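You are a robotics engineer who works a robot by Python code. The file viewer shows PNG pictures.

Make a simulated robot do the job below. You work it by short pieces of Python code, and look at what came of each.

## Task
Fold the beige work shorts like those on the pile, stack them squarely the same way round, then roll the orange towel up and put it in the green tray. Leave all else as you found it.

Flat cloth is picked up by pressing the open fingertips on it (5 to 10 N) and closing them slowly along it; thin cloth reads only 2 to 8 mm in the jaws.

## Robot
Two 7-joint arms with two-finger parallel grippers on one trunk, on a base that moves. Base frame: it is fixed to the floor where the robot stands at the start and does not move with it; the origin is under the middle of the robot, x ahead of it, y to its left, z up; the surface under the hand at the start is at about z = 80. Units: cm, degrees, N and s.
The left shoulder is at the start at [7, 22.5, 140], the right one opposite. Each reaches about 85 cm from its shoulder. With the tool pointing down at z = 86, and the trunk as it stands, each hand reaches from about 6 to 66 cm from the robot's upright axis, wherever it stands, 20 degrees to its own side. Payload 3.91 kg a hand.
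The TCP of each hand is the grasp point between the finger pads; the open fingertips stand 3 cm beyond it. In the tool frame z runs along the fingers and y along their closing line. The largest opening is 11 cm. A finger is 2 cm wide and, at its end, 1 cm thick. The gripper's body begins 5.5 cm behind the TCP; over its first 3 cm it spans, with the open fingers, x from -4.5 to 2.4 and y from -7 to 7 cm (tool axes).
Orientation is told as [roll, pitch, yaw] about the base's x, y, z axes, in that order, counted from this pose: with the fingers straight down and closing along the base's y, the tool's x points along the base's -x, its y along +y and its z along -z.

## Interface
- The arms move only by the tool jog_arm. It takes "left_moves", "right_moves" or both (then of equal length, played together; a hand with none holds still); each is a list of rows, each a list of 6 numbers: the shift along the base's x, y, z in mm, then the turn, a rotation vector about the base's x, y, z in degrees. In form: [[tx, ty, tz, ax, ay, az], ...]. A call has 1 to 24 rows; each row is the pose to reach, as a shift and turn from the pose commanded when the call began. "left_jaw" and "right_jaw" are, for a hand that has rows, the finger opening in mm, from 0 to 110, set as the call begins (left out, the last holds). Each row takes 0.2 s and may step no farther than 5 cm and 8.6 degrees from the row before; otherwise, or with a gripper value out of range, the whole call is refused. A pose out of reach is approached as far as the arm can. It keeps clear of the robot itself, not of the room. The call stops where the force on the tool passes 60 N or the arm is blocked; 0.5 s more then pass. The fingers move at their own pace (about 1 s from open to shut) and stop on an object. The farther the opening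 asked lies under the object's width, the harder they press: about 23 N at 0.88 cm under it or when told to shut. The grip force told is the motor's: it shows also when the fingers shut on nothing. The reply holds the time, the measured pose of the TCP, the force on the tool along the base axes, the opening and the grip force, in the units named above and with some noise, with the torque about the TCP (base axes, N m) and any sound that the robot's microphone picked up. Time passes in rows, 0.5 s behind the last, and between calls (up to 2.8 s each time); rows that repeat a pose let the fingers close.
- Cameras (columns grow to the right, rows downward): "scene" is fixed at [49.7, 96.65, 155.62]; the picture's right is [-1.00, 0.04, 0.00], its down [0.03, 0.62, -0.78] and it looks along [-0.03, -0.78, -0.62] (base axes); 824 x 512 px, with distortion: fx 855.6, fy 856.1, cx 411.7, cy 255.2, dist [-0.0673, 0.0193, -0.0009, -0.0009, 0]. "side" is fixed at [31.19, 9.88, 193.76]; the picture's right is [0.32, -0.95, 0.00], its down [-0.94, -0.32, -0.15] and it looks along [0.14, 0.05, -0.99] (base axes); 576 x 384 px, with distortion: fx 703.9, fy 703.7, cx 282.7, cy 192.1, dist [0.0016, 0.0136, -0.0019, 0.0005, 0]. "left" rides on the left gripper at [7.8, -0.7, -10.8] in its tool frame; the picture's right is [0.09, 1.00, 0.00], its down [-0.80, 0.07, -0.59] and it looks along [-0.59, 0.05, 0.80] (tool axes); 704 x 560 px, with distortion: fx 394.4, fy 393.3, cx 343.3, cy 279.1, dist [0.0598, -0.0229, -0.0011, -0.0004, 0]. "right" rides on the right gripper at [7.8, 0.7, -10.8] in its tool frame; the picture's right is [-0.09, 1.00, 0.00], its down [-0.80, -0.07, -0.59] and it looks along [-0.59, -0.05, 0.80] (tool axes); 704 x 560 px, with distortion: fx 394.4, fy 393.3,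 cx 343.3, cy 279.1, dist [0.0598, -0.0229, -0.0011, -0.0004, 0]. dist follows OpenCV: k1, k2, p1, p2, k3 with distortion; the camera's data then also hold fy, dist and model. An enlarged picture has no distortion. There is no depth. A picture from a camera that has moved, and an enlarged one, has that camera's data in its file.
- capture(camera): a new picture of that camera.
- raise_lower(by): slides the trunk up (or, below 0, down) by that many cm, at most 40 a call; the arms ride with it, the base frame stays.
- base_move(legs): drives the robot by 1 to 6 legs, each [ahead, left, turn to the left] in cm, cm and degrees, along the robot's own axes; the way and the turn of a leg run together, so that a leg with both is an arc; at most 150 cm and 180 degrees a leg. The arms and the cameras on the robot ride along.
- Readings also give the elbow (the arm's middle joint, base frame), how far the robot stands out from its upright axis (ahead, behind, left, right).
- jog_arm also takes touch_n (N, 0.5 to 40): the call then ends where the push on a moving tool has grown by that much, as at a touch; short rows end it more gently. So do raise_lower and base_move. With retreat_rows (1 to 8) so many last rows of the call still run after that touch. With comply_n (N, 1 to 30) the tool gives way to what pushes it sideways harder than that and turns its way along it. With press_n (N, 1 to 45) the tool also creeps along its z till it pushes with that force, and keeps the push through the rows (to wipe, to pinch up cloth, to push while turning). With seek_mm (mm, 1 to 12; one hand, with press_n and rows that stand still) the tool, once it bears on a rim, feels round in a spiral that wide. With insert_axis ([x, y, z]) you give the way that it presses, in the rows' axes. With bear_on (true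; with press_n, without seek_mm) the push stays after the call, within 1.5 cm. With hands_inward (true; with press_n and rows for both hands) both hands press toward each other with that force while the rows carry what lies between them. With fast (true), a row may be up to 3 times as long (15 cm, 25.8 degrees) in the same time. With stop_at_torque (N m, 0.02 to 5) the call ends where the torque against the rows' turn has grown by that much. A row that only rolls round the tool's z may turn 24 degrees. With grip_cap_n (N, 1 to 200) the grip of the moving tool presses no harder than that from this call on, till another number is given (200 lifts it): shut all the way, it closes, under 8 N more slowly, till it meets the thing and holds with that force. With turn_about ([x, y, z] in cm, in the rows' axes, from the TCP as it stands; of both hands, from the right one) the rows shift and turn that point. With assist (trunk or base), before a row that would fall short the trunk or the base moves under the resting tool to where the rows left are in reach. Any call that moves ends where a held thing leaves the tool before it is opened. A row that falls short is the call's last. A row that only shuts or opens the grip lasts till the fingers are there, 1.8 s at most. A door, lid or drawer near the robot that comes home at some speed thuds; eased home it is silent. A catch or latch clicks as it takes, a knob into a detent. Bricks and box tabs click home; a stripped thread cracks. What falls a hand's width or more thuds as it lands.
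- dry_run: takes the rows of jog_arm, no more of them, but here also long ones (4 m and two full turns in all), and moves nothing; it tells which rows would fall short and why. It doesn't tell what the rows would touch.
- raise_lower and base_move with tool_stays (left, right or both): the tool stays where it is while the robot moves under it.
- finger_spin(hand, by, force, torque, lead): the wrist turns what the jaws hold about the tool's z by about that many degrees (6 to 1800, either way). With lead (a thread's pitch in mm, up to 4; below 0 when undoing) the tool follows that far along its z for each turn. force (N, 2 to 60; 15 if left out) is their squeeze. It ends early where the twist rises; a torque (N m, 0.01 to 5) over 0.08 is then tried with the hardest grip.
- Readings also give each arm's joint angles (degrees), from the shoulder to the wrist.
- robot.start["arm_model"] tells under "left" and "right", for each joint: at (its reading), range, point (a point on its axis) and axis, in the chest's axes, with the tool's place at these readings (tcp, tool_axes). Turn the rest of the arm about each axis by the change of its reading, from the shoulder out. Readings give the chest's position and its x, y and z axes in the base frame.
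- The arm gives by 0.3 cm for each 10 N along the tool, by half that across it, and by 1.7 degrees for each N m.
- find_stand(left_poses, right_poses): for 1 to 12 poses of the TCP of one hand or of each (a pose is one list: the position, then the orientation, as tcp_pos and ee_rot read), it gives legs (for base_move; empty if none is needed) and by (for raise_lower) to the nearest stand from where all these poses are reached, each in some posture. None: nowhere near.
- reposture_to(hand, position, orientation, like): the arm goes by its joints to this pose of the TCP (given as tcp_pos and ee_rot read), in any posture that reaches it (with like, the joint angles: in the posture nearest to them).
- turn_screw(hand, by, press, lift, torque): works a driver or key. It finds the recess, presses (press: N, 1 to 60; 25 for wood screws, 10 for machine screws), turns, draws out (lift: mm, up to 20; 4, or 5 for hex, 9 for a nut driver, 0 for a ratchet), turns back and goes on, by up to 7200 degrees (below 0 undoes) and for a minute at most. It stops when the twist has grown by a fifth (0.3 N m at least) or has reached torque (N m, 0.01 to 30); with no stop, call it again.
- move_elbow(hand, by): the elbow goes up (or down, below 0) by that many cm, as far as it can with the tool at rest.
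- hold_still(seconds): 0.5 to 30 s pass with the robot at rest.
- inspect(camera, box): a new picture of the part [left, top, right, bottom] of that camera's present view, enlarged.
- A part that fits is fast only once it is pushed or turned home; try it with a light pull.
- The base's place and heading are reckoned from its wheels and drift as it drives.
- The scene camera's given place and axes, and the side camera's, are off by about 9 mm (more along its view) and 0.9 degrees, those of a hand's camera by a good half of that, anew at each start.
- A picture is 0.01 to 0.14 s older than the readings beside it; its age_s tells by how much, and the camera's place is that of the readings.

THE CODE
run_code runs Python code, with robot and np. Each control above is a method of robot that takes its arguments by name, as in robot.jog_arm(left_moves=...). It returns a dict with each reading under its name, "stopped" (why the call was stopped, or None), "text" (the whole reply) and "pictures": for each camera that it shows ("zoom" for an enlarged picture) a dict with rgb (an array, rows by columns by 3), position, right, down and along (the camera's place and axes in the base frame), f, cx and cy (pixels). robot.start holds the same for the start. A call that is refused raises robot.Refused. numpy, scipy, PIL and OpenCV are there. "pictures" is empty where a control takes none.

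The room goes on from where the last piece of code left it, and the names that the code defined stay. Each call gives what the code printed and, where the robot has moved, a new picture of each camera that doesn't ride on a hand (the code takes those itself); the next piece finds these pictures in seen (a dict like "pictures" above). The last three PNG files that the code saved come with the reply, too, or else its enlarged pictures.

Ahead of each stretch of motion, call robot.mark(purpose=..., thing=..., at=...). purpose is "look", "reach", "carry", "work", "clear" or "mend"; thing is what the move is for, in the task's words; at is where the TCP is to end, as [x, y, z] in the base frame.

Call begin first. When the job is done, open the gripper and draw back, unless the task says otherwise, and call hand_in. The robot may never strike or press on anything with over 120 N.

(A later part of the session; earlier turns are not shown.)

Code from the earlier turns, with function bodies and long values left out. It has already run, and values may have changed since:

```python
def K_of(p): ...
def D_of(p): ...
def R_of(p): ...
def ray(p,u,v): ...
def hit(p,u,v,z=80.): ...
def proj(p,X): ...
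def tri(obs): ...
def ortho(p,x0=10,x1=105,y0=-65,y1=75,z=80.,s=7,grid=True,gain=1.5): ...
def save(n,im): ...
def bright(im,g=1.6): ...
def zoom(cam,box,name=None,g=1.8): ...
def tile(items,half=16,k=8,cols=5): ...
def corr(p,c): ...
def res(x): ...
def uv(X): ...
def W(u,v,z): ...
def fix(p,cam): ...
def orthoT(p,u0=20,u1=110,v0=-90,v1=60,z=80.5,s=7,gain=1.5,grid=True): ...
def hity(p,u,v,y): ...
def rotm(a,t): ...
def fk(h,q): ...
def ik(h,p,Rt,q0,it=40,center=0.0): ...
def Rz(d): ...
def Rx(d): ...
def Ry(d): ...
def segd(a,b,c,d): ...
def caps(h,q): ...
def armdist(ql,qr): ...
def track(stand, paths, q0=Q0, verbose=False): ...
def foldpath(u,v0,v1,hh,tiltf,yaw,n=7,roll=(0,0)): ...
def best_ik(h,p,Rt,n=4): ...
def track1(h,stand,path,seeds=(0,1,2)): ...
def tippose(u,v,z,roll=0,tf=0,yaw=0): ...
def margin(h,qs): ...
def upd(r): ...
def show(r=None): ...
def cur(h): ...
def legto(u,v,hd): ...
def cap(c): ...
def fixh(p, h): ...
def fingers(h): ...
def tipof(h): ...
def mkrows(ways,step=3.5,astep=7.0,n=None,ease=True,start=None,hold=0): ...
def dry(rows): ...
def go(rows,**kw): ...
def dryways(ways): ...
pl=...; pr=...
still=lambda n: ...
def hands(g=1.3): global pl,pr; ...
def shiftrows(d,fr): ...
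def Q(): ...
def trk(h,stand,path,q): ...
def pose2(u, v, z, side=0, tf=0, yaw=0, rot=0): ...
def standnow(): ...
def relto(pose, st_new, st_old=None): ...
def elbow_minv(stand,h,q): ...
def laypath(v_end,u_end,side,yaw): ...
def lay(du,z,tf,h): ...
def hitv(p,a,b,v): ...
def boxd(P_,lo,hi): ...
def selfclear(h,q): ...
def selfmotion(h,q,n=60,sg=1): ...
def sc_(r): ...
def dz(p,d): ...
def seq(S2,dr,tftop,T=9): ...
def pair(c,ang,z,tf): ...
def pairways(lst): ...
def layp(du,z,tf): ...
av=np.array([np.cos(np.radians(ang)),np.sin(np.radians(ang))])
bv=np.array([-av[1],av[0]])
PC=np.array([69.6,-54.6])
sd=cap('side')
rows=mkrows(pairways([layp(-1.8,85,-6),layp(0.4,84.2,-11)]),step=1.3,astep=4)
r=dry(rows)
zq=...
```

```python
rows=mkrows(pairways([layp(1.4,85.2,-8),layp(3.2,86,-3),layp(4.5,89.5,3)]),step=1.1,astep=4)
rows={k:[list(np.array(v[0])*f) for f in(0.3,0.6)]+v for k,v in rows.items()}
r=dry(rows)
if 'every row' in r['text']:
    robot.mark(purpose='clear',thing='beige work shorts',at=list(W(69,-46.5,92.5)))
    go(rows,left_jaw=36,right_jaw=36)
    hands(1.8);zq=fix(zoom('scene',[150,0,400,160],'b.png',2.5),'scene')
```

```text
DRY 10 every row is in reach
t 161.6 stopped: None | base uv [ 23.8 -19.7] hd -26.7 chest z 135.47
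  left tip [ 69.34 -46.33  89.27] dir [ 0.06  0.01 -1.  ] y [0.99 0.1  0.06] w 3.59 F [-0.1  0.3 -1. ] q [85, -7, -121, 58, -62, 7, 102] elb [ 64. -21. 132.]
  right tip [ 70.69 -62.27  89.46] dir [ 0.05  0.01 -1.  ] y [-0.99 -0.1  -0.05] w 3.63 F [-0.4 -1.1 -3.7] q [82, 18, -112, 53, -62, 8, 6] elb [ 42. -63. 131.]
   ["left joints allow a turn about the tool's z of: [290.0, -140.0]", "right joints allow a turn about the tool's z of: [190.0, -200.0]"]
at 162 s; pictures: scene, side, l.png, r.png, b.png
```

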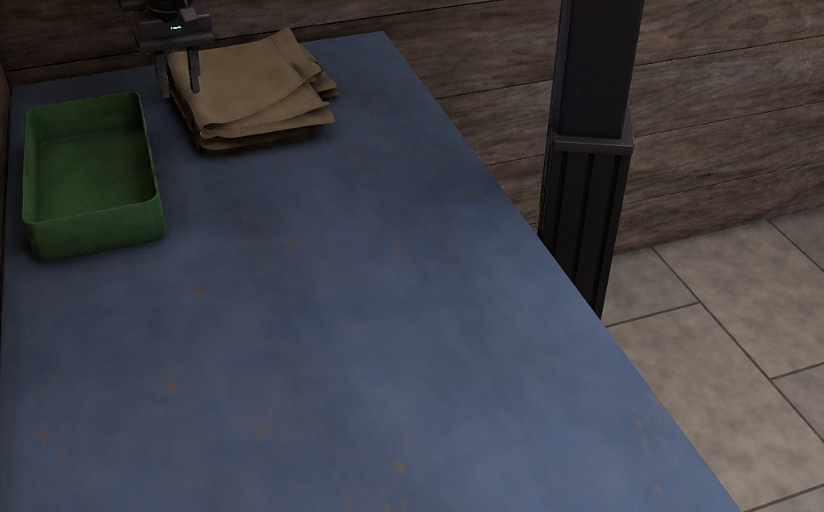

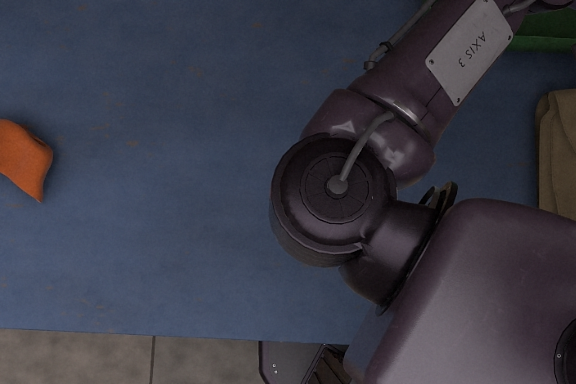

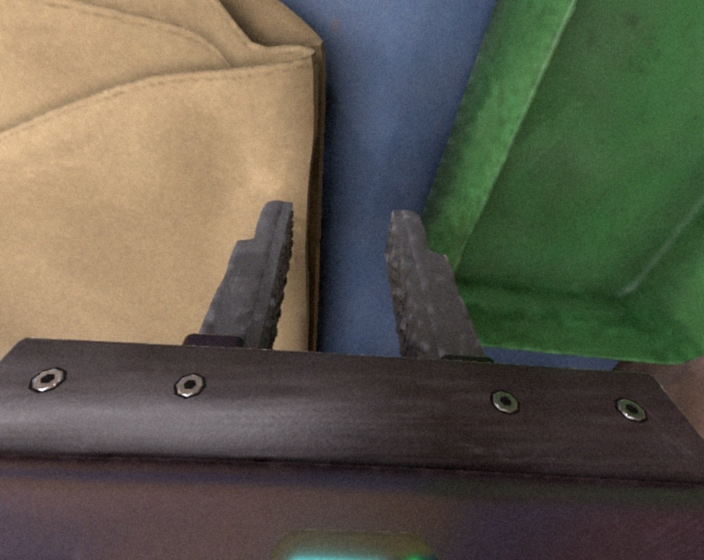

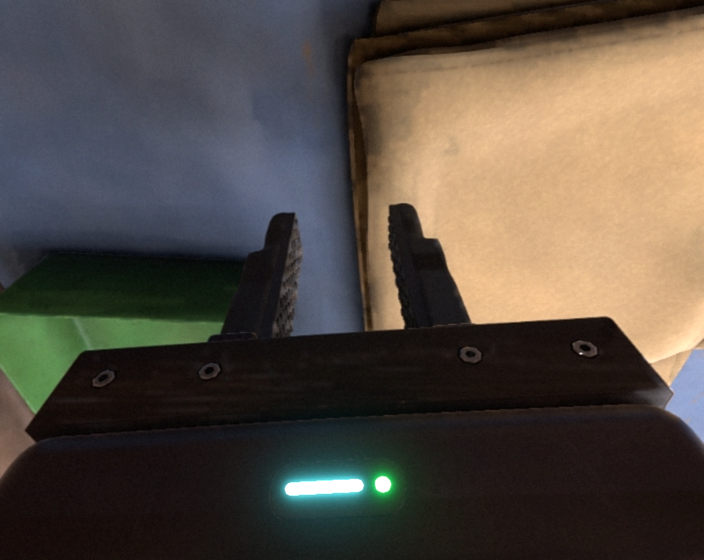

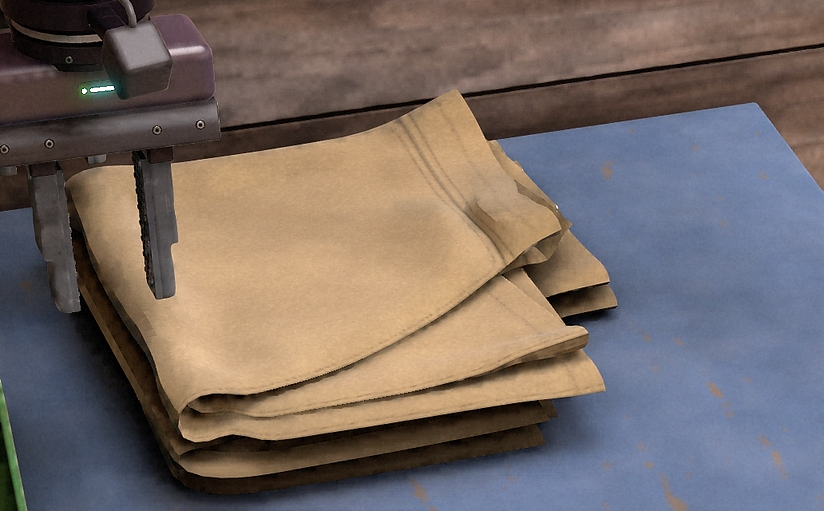

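```python
robot.mark(purpose='work',thing='beige work shorts',at=list(W(46,-54,88)))
so=standnow()
r=upd(robot.base_move(legs=[legto(so[0]-23,so[1]-2,so[2])]));show(r)
hands(1.7);zq=fix(zoom('scene',[200,0,400,140],'b.png',2.5),'scene')
```

```text
t 163.9 stopped: None | base uv [  0.8 -21.9] hd -26.3 chest z 135.47
  left tip [ 46.61 -48.    89.27] dir [ 0.06  0.01 -1.  ] y [0.99 0.1  0.06] w 3.59 F [-0.5 -0.4 -0.2] q [85, -7, -121, 58, -62, 7, 102] elb [ 41. -22. 132.]
  right tip [ 48.06 -64.05  89.46] dir [ 0.05  0.01 -1.  ] y [-0.99 -0.1  -0.05] w 3.63 F [ 0.2  0.2 -1.2] q [82, 18, -112, 53, -62, 8, 6] elb [ 20. -65. 131.]
at 164 s; pictures: scene, side, l.png, r.png, b.png
```

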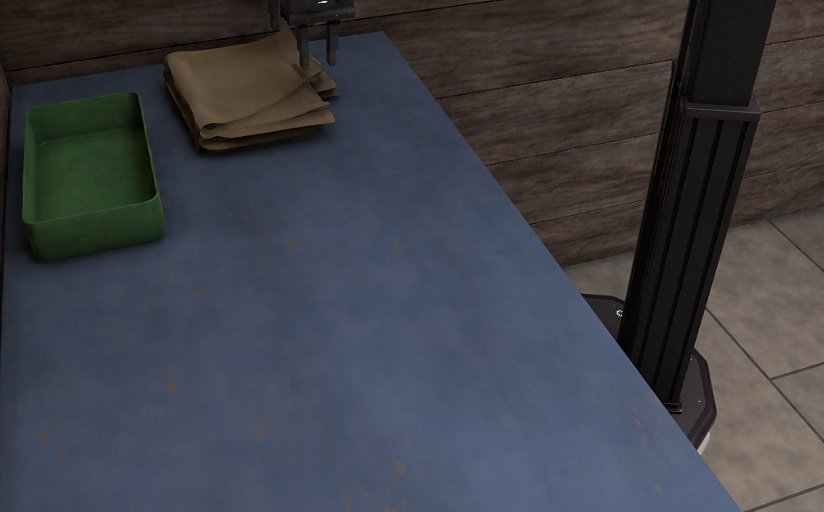

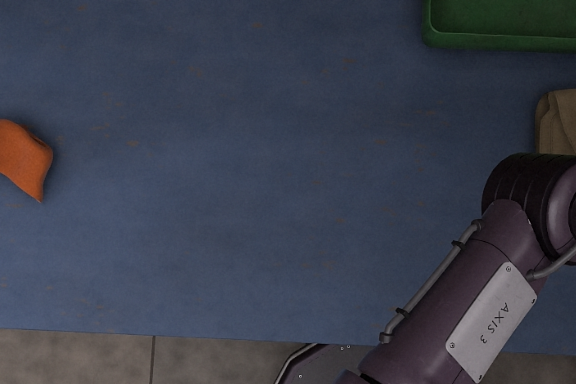

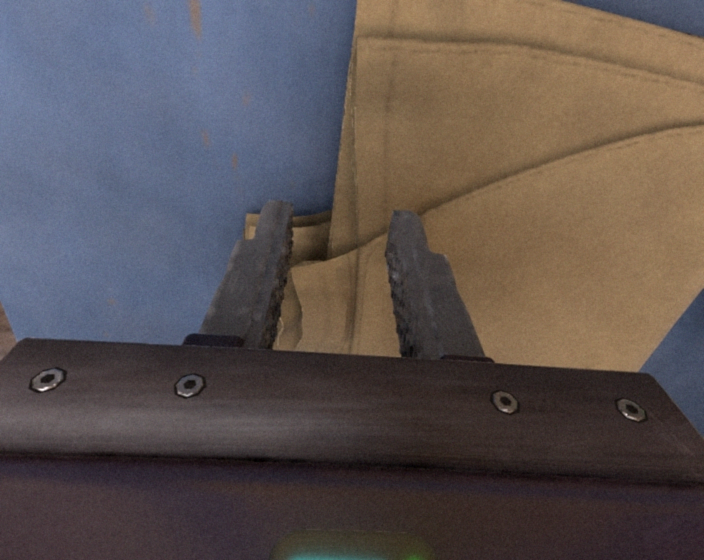

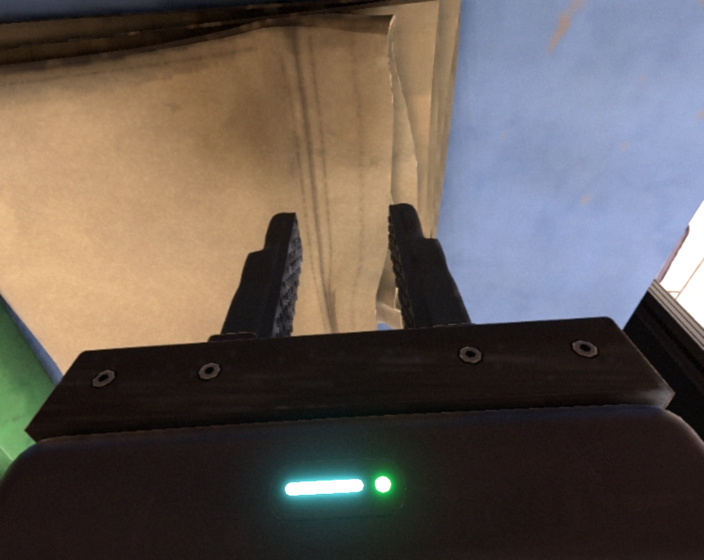

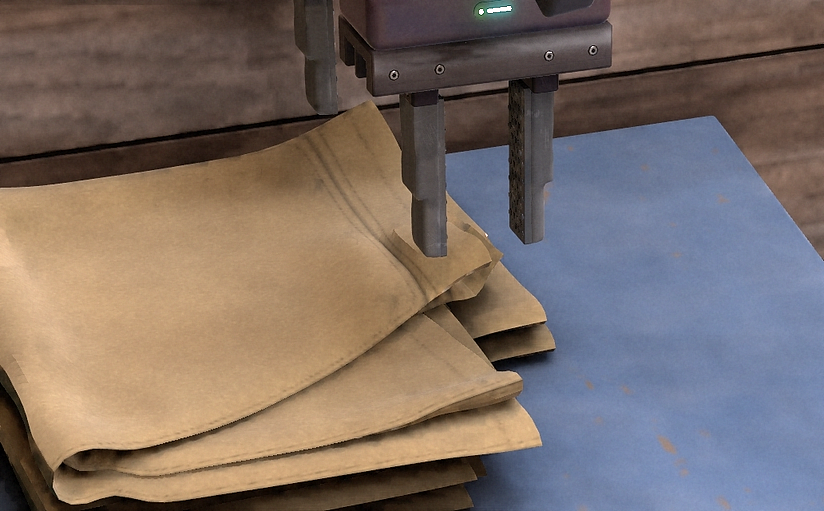

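```python
for n,o in {'waistR':[(zq,372,100),(pr,393,15)],'waistL':[(zq,494,262),(pl,291,266)],'bandR':[(zq,301,139),(pr,294,27)],'hemUp':[(zq,521,376),(pl,357,38)],'pile waistL':[(zq,547,320),(pl,246,222)]}.items():
    X,e=tri(o);print(n,uv(X).round(1),np.round(e,2))
save('a.png',np.hstack([orthoT(pl,38,66,-62,-36,z=85,s=18,gain=1.8),orthoT(pr,38,66,-76,-50,z=85,s=18,gain=1.6)]))
zoom('left',[200,170,440,360],'b.png',2);zoom('right',[240,0,480,200],'c.png',1.8)
```

```text
waistR [ 46.4 -71.4  86.3] [0.07 0.07]
waistL [ 45.  -52.   86.1] [0.05 0.05]
bandR [ 50.3 -70.8  84.9] [0.14 0.14]
hemUp [ 46.3 -41.7  85.6] [0.2 0.2]
pile waistL [ 42.4 -51.8  82.7] [0.23 0.23]
at 164 s; pictures: a.png, b.png, c.png
```

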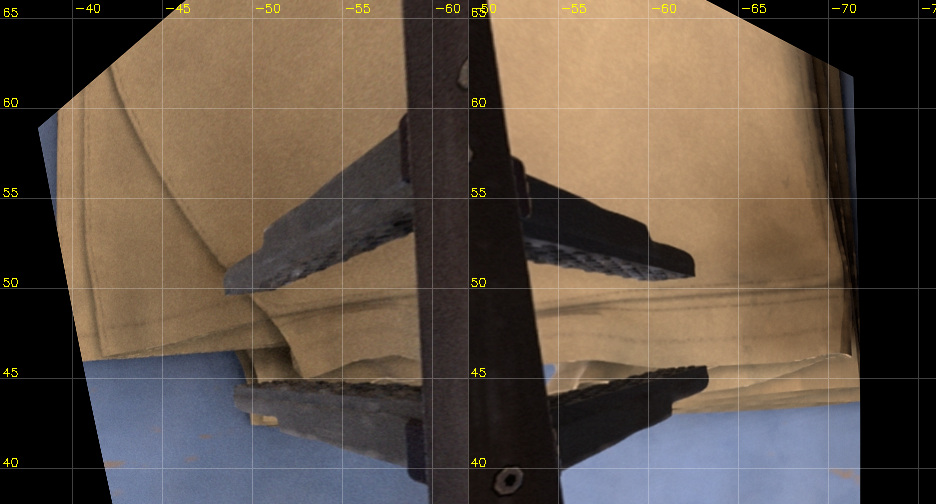

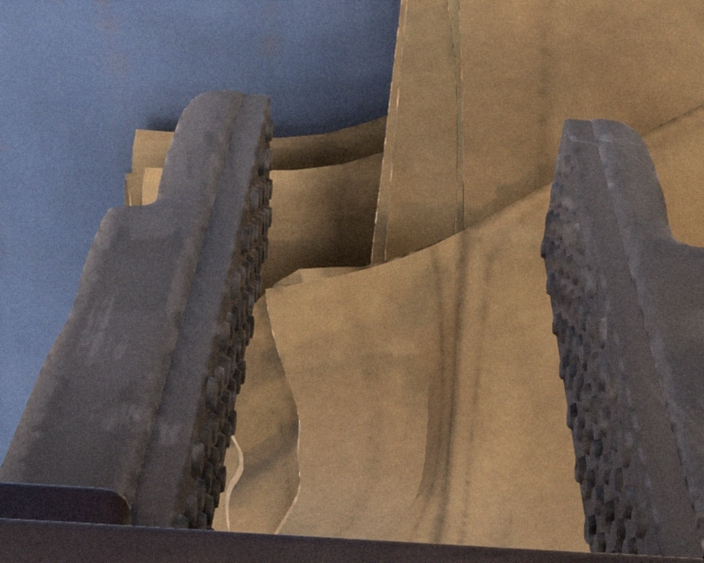

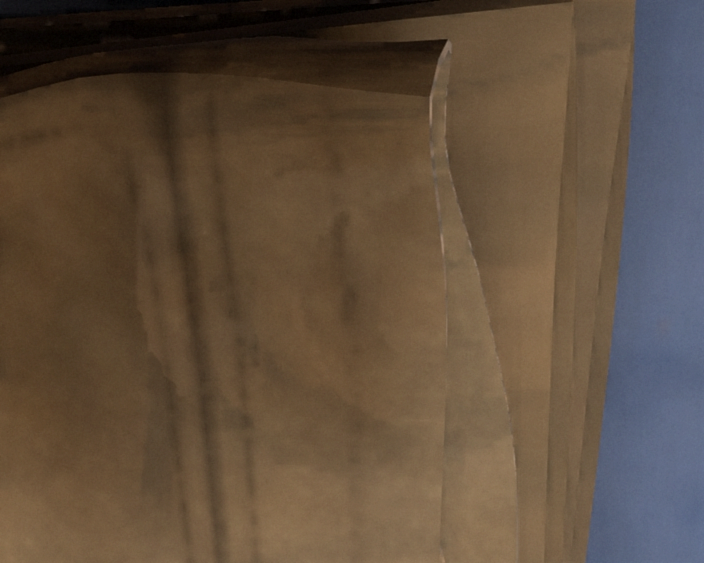

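```python
rows=mkrows({'left':[pose2(50.5,-44.3,88,0,0,-90,5.5),pose2(51.5,-43.7,85,0,0,-90,5.5)],'right':[pose2(46.6,-60.8,88,0,0,90,5.5),pose2(46.3,-60.2,84.9,0,0,90,5.5)]},step=1.6)
r=dry(rows)
if 'every row' in r['text']:
    go(rows,right_jaw=0,left_jaw=20)
    r=upd(robot.jog_arm(left_moves=still(8),right_moves=still(8),press_n=4));show(r)
    hands(1.7);zq=fix(zoom('scene',[200,0,400,140],'b.png',2.5),'scene')
```

```text
DRY 8 every row is in reach
t 166.7 stopped: None | base uv [  0.8 -21.8] hd -26.3 chest z 135.47
  left tip [ 51.49 -43.71  85.08] dir [ 0.  0. -1.] y [1.  0.1 0. ] w 1.98 F [-0.7  0.6 -0.4] q [80, -2, -124, 52, -57, 12, 91] elb [ 43. -20. 129.]
  right tip [ 46.33 -60.17  84.92] dir [ 0. -0. -1.] y [-1.  -0.1 -0. ] w 0.0 F [0.3 0.5 0.3] q [77, 14, -112, 52, -62, 4, 9] elb [ 21. -63. 128.]
   ["left joints allow a turn about the tool's z of: [280.0, -200.0]", "right joints allow a turn about the tool's z of: [330.0, -200.0]"]
t 168.8 stopped: None | base uv [  0.8 -21.8] hd -26.3 chest z 135.47
  left tip [ 51.51 -43.77  83.77] dir [ 0. -0. -1.] y [ 1.   0.1 -0. ] w 1.98 F [0.  1.1 2. ] q [78, -3, -124, 48, -56, 12, 90] elb [ 42. -20. 128.]
  right tip [ 46.33 -60.19  84.16] dir [ 0. -0. -1.] y [-1.  -0.1 -0. ] w 0.0 F [-1.3  0.5  0.9] q [76, 14, -113, 50, -61, 5, 9] elb [ 21. -62. 127.]
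   ["left joints allow a turn about the tool's z of: [280.0, -200.0]", "right joints allow a turn about the tool's z of: [330.0, -200.0]"]
at 169 s; pictures: scene, side, l.png, r.png, b.png
```

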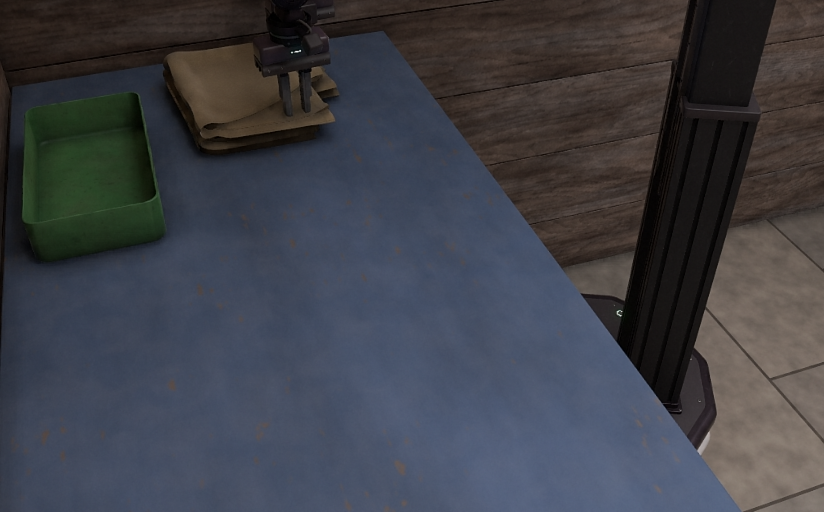

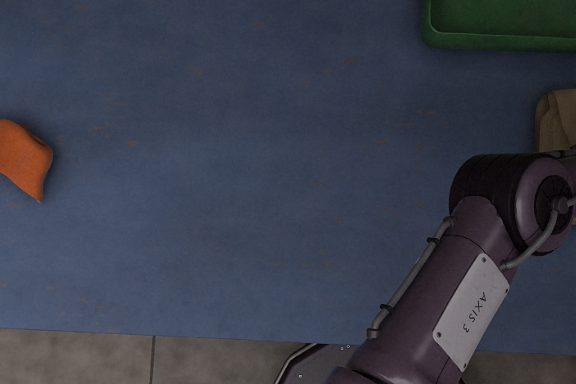

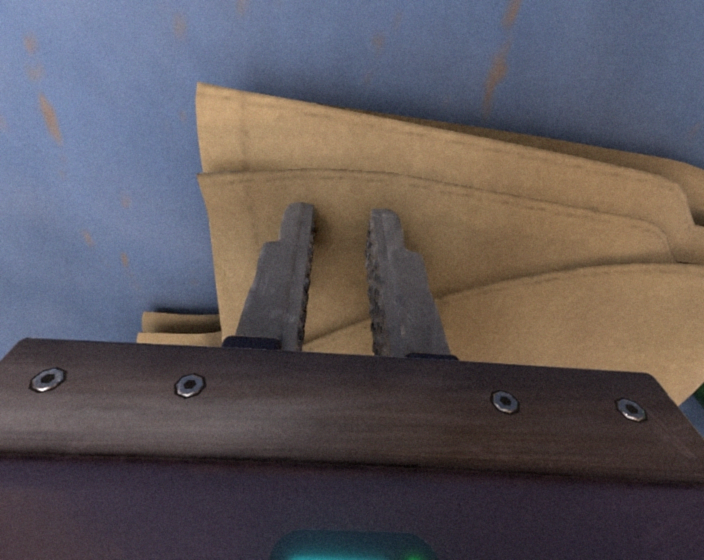

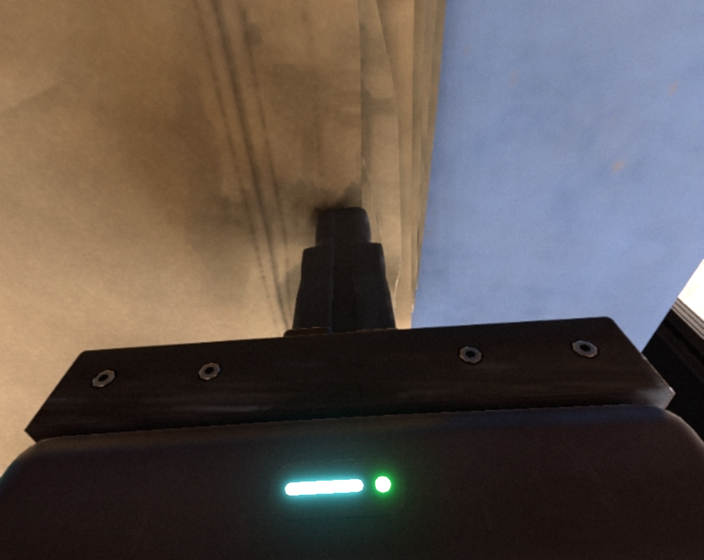

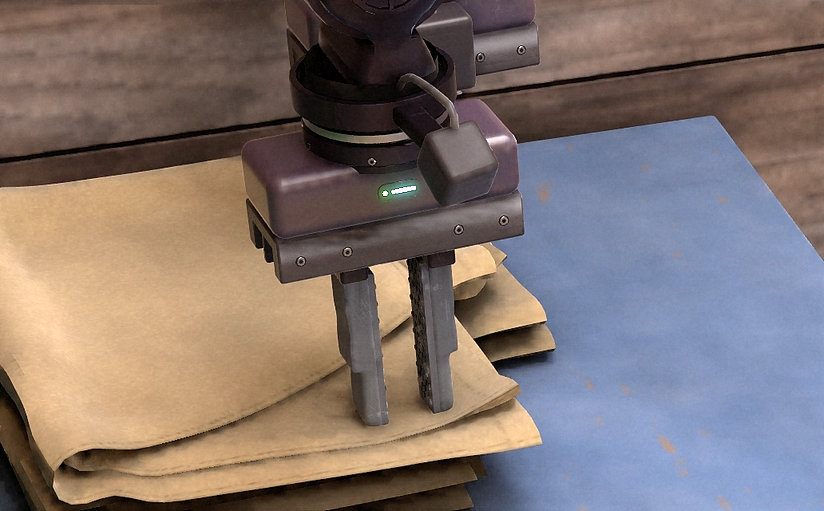

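```python
fr=[0,0,0,0,0.12,0.28,0.44,0.6,0.76,0.9,1]
r=upd(robot.jog_arm(left_moves=still(len(fr)),right_moves=shiftrows([-2.6,-0.25,0],fr),press_n=5));show(r)
hands(1.7);zq=fix(zoom('scene',[150,0,400,160],'b.png',2.5),'scene')
```

```text
t 171.4 stopped: None | base uv [  0.8 -21.8] hd -26.3 chest z 135.47
  left tip [ 51.53 -43.76  83.69] dir [ 0. -0. -1.] y [ 1.   0.1 -0. ] w 1.98 F [-0.8  1.3  5.3] q [78, -3, -124, 48, -56, 12, 90] elb [ 42. -20. 128.]
  right tip [ 43.82 -60.39  83.62] dir [ 0.01 -0.   -1.  ] y [-1.   -0.1  -0.01] w 0.0 F [3.4 1.7 2.3] q [75, 19, -112, 59, -60, 1, 10] elb [ 19. -65. 128.]
   ["left joints allow a turn about the tool's z of: [280.0, -200.0]", "right joints allow a turn about the tool's z of: [330.0, -200.0]"]
at 171 s; pictures: scene, side, l.png, r.png, b.png
```

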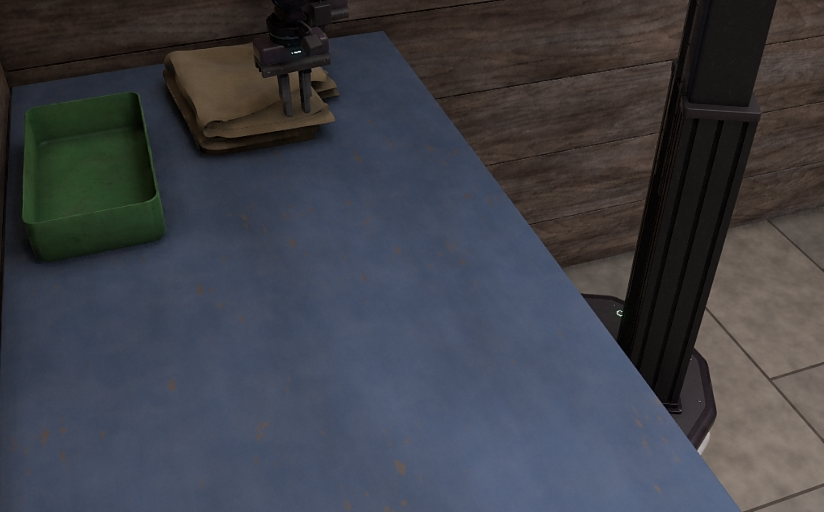

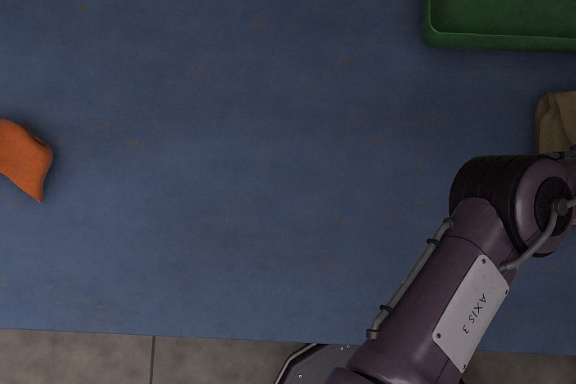

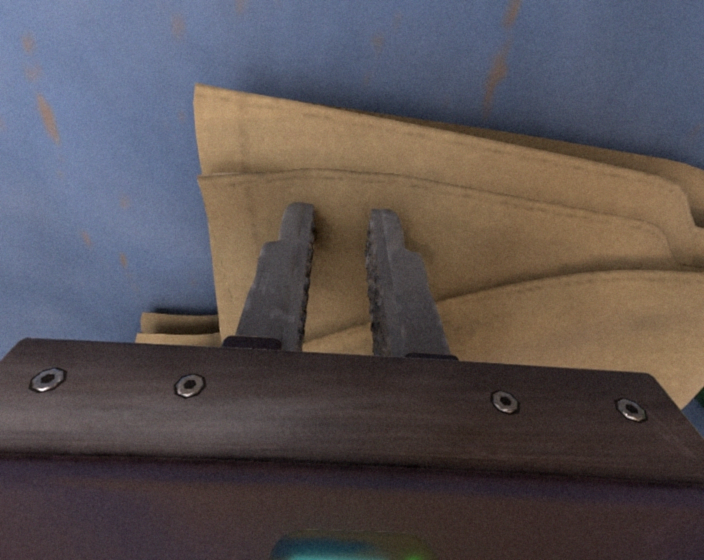

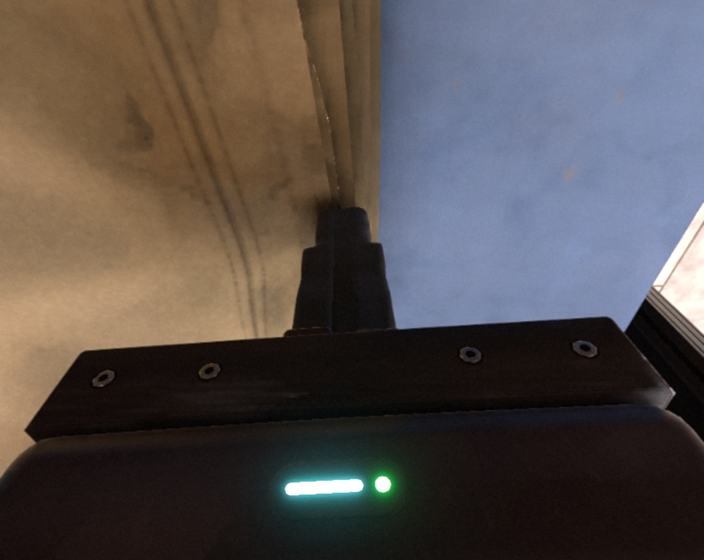

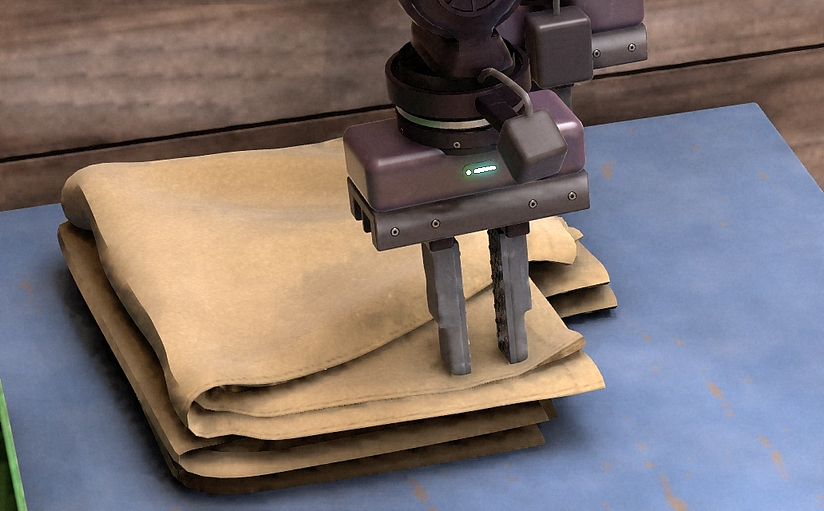

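```python
robot.mark(purpose='clear',thing='beige work shorts',at=list(W(48,-42,98)))
rows=mkrows({'left':[pose2(51.3,-43.5,88,0,0,-90,5.5),pose2(50,-40,95,0,0,-90,5.5)],'right':[pose2(43.8,-60.3,88,0,0,90,5.5),pose2(43.5,-57.5,95,0,0,90,5.5)]},step=3)
r=dry(rows)
if 'every row' in r['text']:
    go(rows)
    hands(1.7);zq=fix(zoom('scene',[150,0,400,160],'b.png',2.5),'scene')
```

```text
DRY 6 every row is in reach
t 173.2 stopped: None | base uv [  0.8 -21.8] hd -26.3 chest z 135.55
  left tip [ 50.   -39.95  94.84] dir [ 0. -0. -1.] y [ 1.   0.1 -0. ] w 1.98 F [-0.8  0.4 -0.7] q [93, 13, -116, 78, -65, 7, 98] elb [ 46. -13. 136.]
  right tip [ 43.36 -57.58  94.79] dir [-0.01  0.   -1.  ] y [-1.   -0.1   0.01] w 0.0 F [ 0.4 -0.5 -4. ] q [86, 25, -105, 76, -73, 0, 20] elb [ 18. -67. 133.]
   ["left joints allow a turn about the tool's z of: [290.0, -80.0]", "right joints allow a turn about the tool's z of: [160.0, -210.0]"]
at 173 s; pictures: scene, side, l.png, r.png, b.png
```

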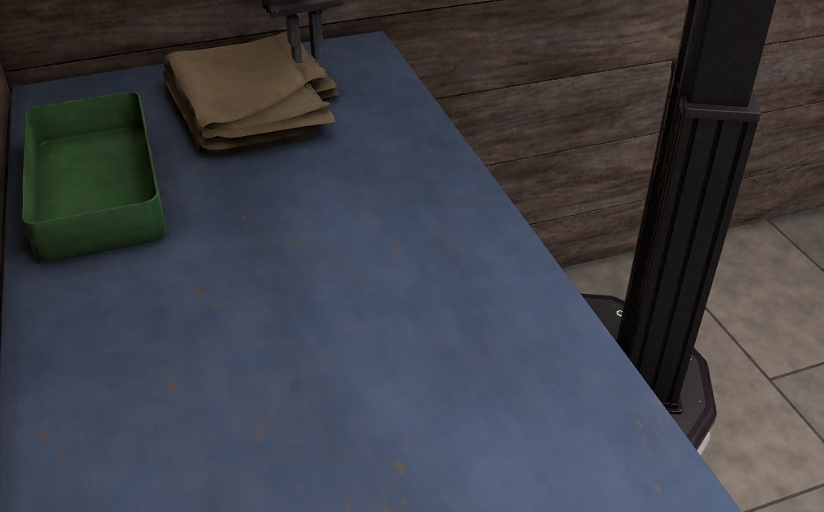

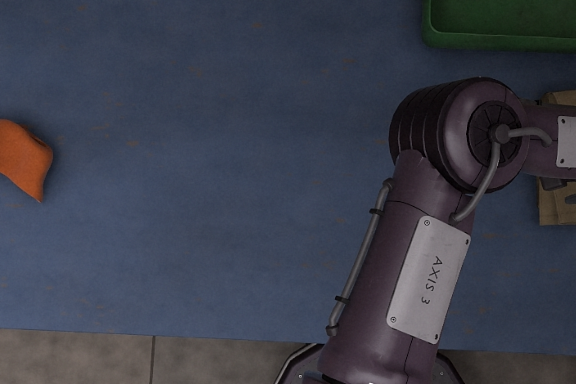

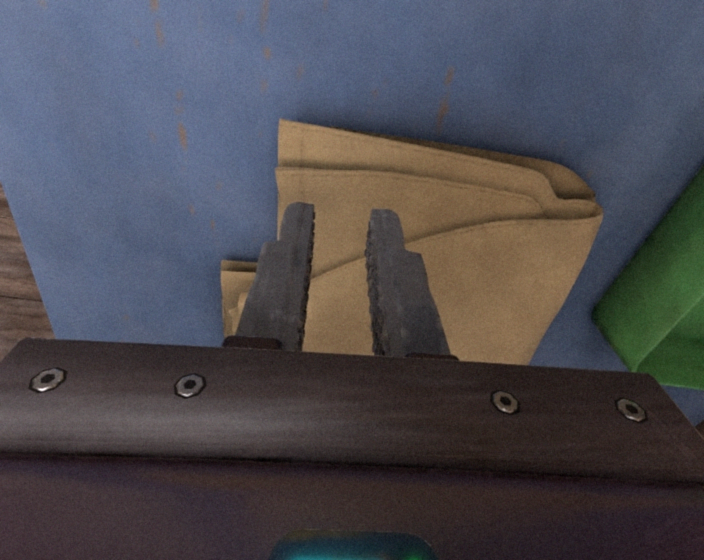

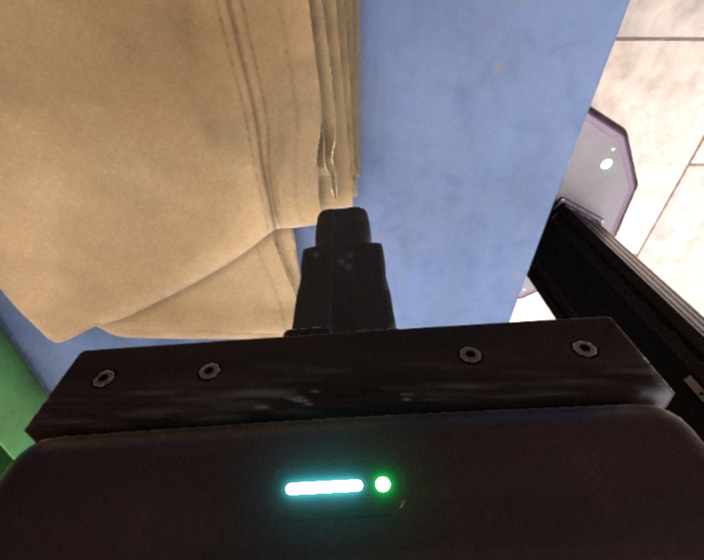

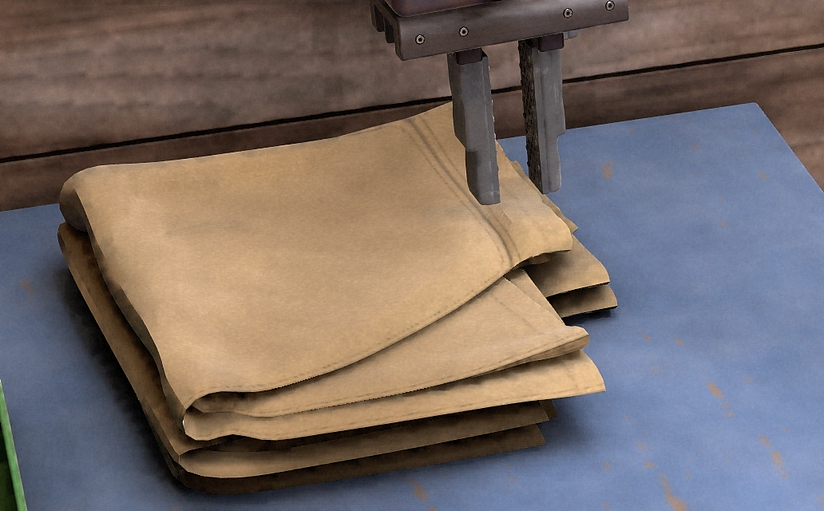

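```python
robot.mark(purpose='reach',thing='orange towel',at=list(W(48,54,108)))
r=upd(robot.base_move(legs=[legto(6,33,0)]));show(r)
hands(1.4)
rows=mkrows({'left':[pose2(46,54,105,0,5,0,0)],'right':[pose2(48,18,100,0,5,60,0)]},step=4.2,astep=8)
dry(rows)
```

```text
t 176.7 stopped: None | base uv [ 6.2 33.3] hd -0.1 chest z 135.55
  left tip [57.99 38.58 94.84] dir [ 0.  0. -1.] y [0.85 0.53 0.  ] w 1.98 F [-0.6  0.9 -1.2] q [93, 13, -116, 78, -65, 7, 98] elb [ 43.  61. 136.]
  right tip [59.87 19.88 94.77] dir [-0.01  0.   -1.  ] y [-0.85 -0.53  0.01] w 0.0 F [-0.6  1.3 -1.2] q [86, 25, -105, 76, -73, 0, 20] elb [ 41.  -0. 133.]
DRY 10 every row is in reach
at 177 s; pictures: scene, side, l.png, r.png
```

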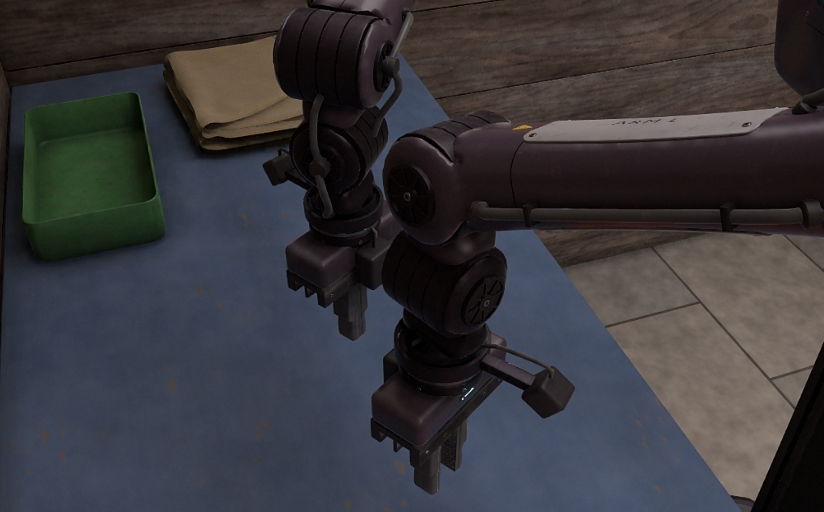

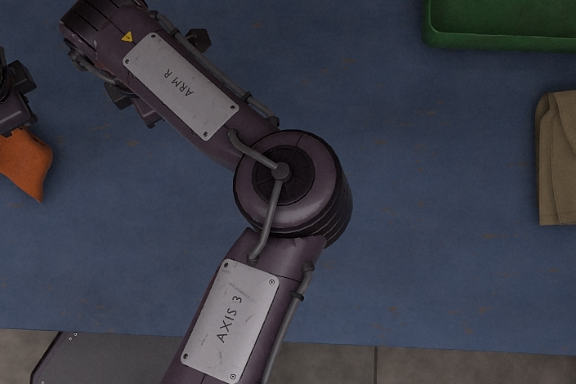

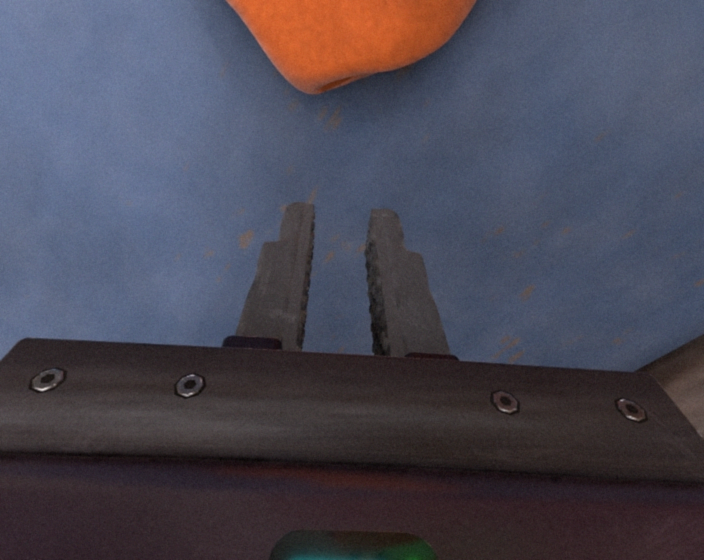

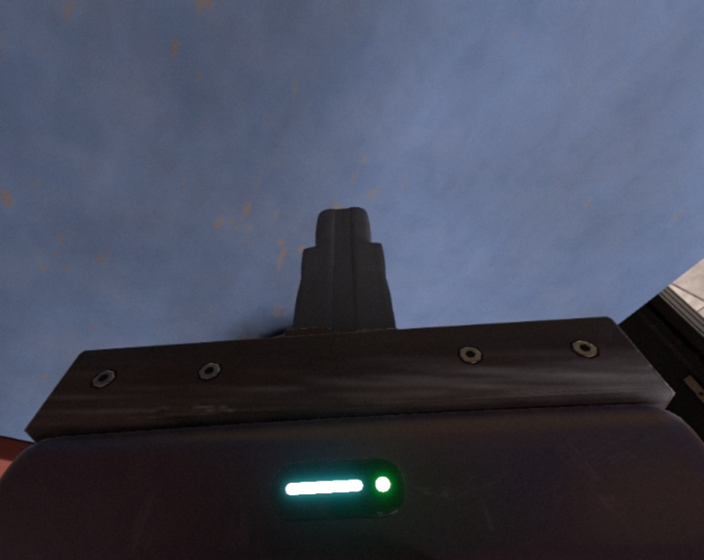

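```python
rows=mkrows({'left':[pose2(46,55,105,0,3,0,0)],'right':[pose2(54,31,102,-18,0,90,0)]},step=4.2,astep=8)
r=dry(rows)
if 'every row' in r['text']:
    go(rows,left_jaw=100,right_jaw=100);hands(1.2)
    save('a.png',orthoT(pl,30,95,20,100,z=82,s=11,gain=1.2))
```

```text
DRY 9 every row is in reach
t 179.6 stopped: None | base uv [ 6.2 33.3] hd -0.1 chest z 135.49
  left tip [ 46.02  55.17 105.03] dir [ 0.05 -0.   -1.  ] y [ 0.  1. -0.] w 9.98 F [-0.2 -0.  -2.2] q [111, 56, -116, 125, -75, 2, 158] elb [ 31.  80. 141.]
  right tip [ 53.94  31.18 101.99] dir [-0.    0.31 -0.95] y [-1. -0.  0.] w 10.05 F [ 0.7  0.5 -1.6] q [84, 31, -92, 96, -70, 2, 64] elb [ 40.  -3. 133.]
   ["left joints allow a turn about the tool's z of: [330.0, -10.0]", "right joints allow a turn about the tool's z of: [110.0, -260.0]"]
at 180 s; pictures: scene, side, l.png, r.png, a.png
```

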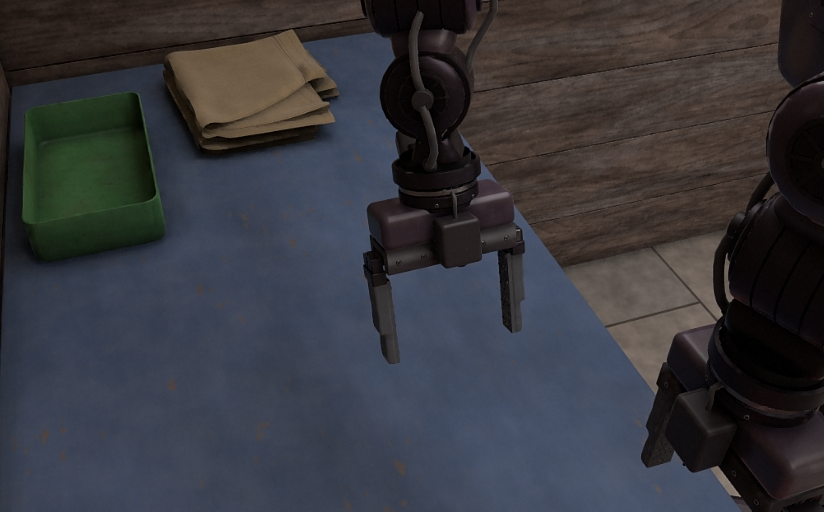

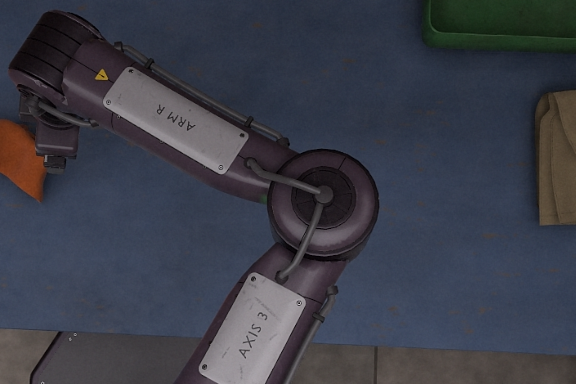

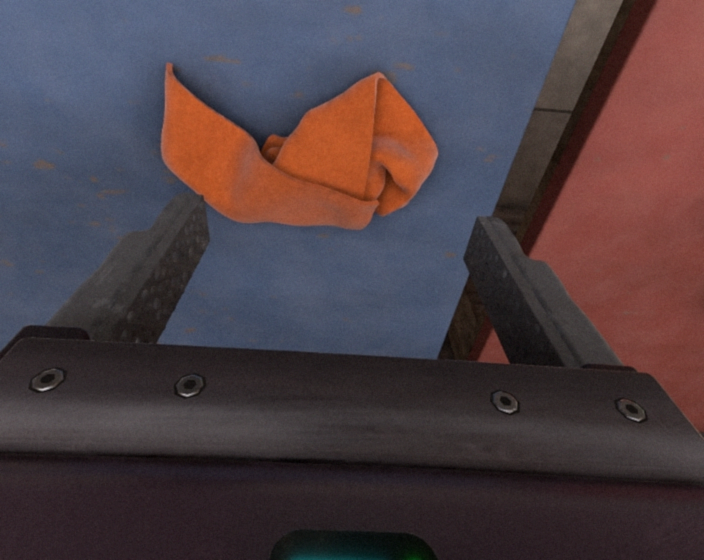

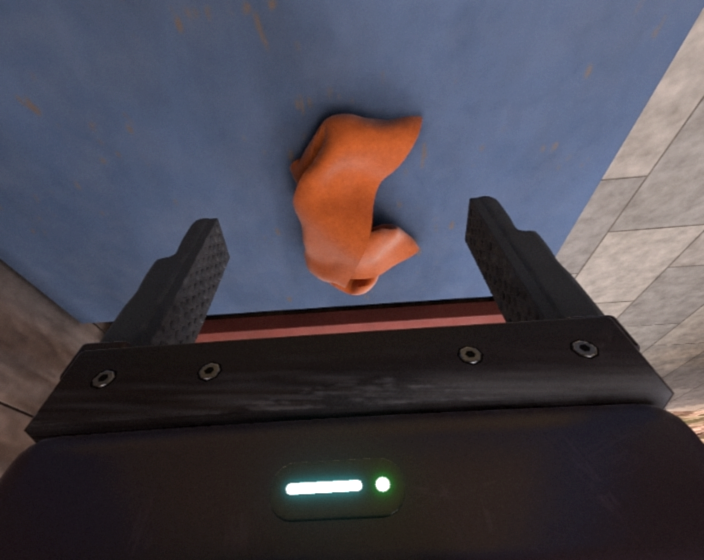

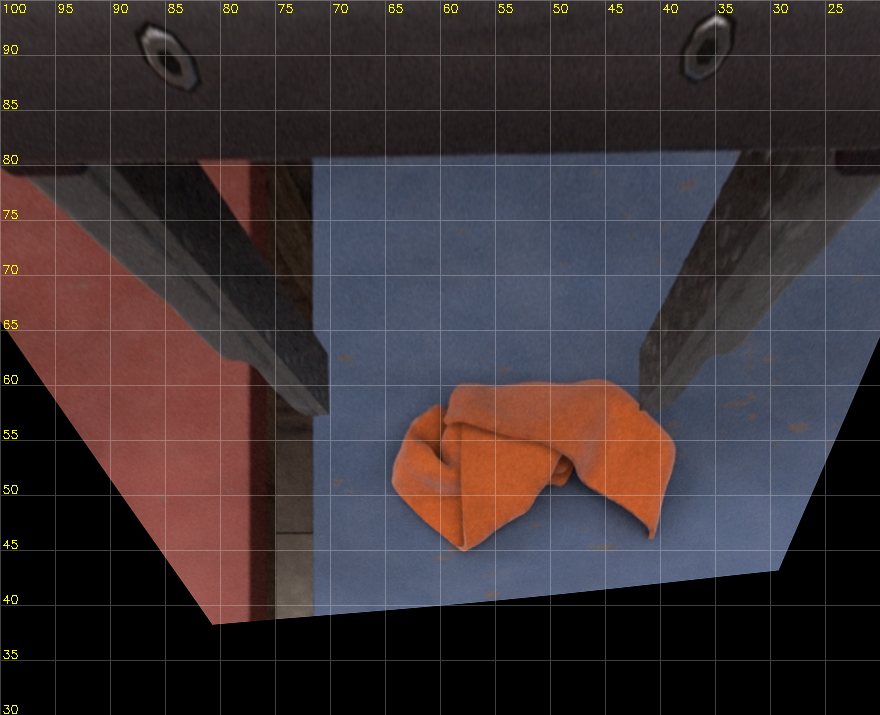

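```python
zl=fixh(zoom('left',[150,40,460,250],'a.png',1.25),'left')
zr=fixh(zoom('right',[265,95,455,305],'b.png',1.35),'right')
zl2=fixh(zoom('left',[310,110,450,240],'c.png',1.3),'left')
```

```text
at 180 s; pictures: a.png, b.png, c.png
```

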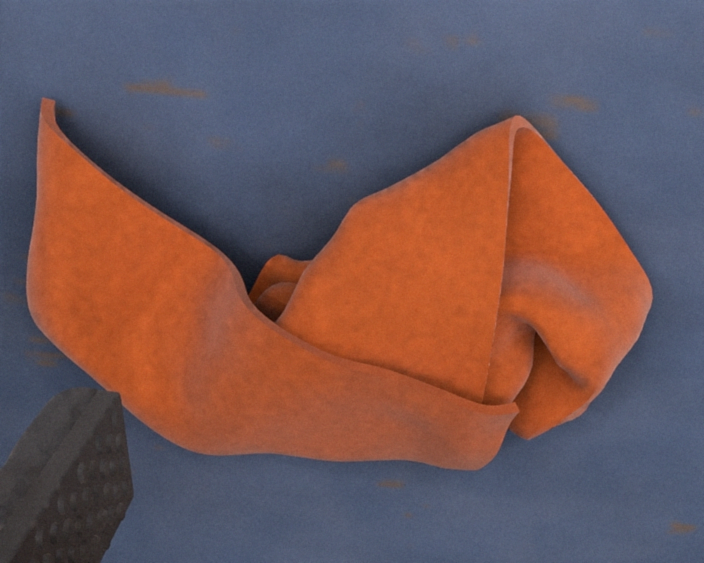

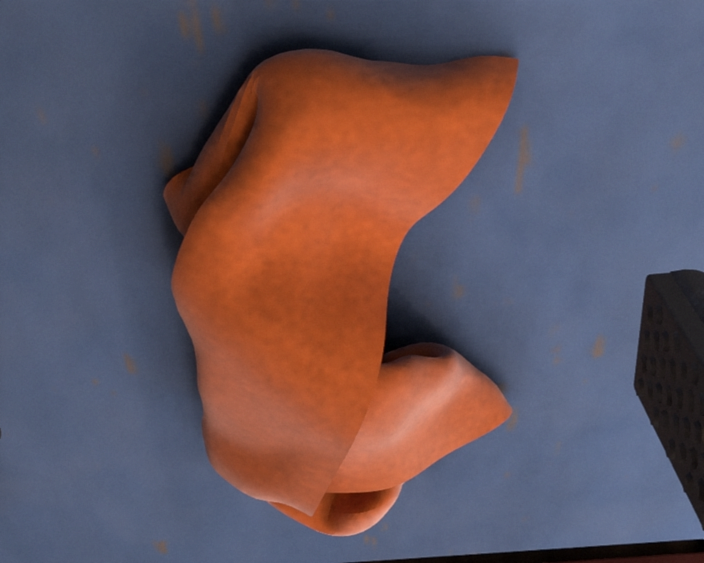

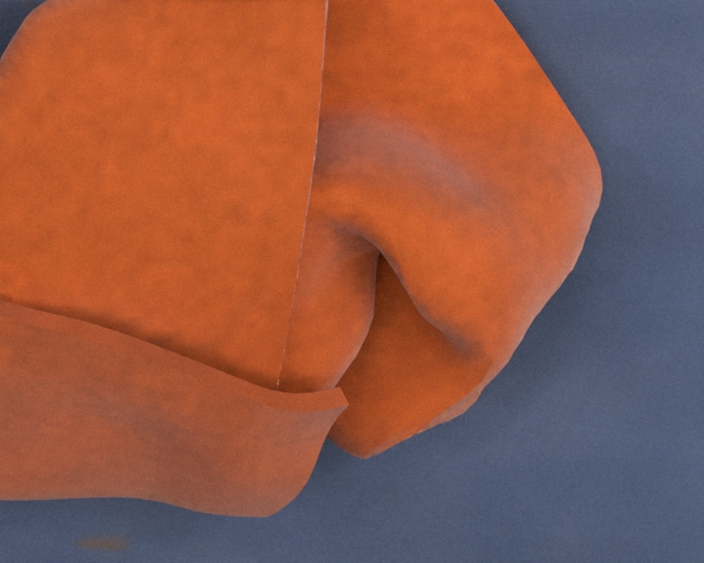

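```python
def stereo_curve(pa,ca,pb,cb):
    cb=np.array(cb,float);t=np.linspace(0,len(cb)-1,400);dense=np.stack([np.interp(t,range(len(cb)),cb[:,i]) for i in(0,1)],1)
    out=[]
    for a in ca:
        best=min((tri([(pa,*a),(pb,*b)])[::-1] for b in dense[::2]),key=lambda r:r[0][0])
        out.append(np.r_[uv(best[1]),best[0][0]])
    return np.array(out)
eL=[(47,99),(60,135),(100,168),(160,210),(220,250),(240,280),(255,308),(320,350),(400,373),(460,395),(490,404),(517,406)]
eR=[(517,58),(513,90),(495,135),(460,185),(415,222),(398,255),(387,310),(383,365),(368,410),(340,465),(312,515)]
E=stereo_curve(zl,eL,zr,eR);print(E.round(1));print('len',np.linalg.norm(np.diff(E[:,:3],axis=0),axis=1).sum())
for n,o in {'A':[(zl,47,99),(zr,517,58)],'B':[(zl,517,406),(zr,312,515)],'C':[(zl,516,117),(zr,511,410)],'D':[(zl,353,205),(zr,452,350)],'E':[(zl,485,468),(zr,213,462)]}.items():
    X,e=tri(o);print(n,uv(X).round(1),np.round(e,2))
sd=cap('side');print('A side',uv(hit(sd,40,203,82)).round(1), 'table edge',uv(hit(pl,575,2,80)).round(1),uv(hit(pl,440,356,80)).round(1))
```

```text
[[46.5 40.3 80.4  0. ]
 [47.2 41.2 82.2  0. ]
 [48.1 42.6 82.6  0. ]
 [49.5 44.6 82.3  0. ]
 [50.8 46.9 82.3  0. ]
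 [51.4 47.9 83.8  0. ]
 [51.7 48.7 85.5  0. ]
 [52.6 51.3 86.6  0. ]
 [53.6 54.4 86.   0. ]
 [54.4 56.8 85.8  0. ]
 [54.8 58.1 85.5  0. ]
 [55.  59.2 85.   0. ]]
len 24.155601433320204
A [46.5 40.3 80.4] [0.05 0.05]
B [55.1 59.2 85.3] [0.19 0.19]
C [45.4 58.  81.1] [0.21 0.21]
D [48.6 52.1 82.5] [0.08 0.08]
E [59.8 58.6 82.4] [0.01 0.01]
A side [46.7 39.6 82. ] table edge [39.3 72.5 80. ] [82.3 72.9 80. ]
at 180 s; pictures: none, as the robot has not moved
```

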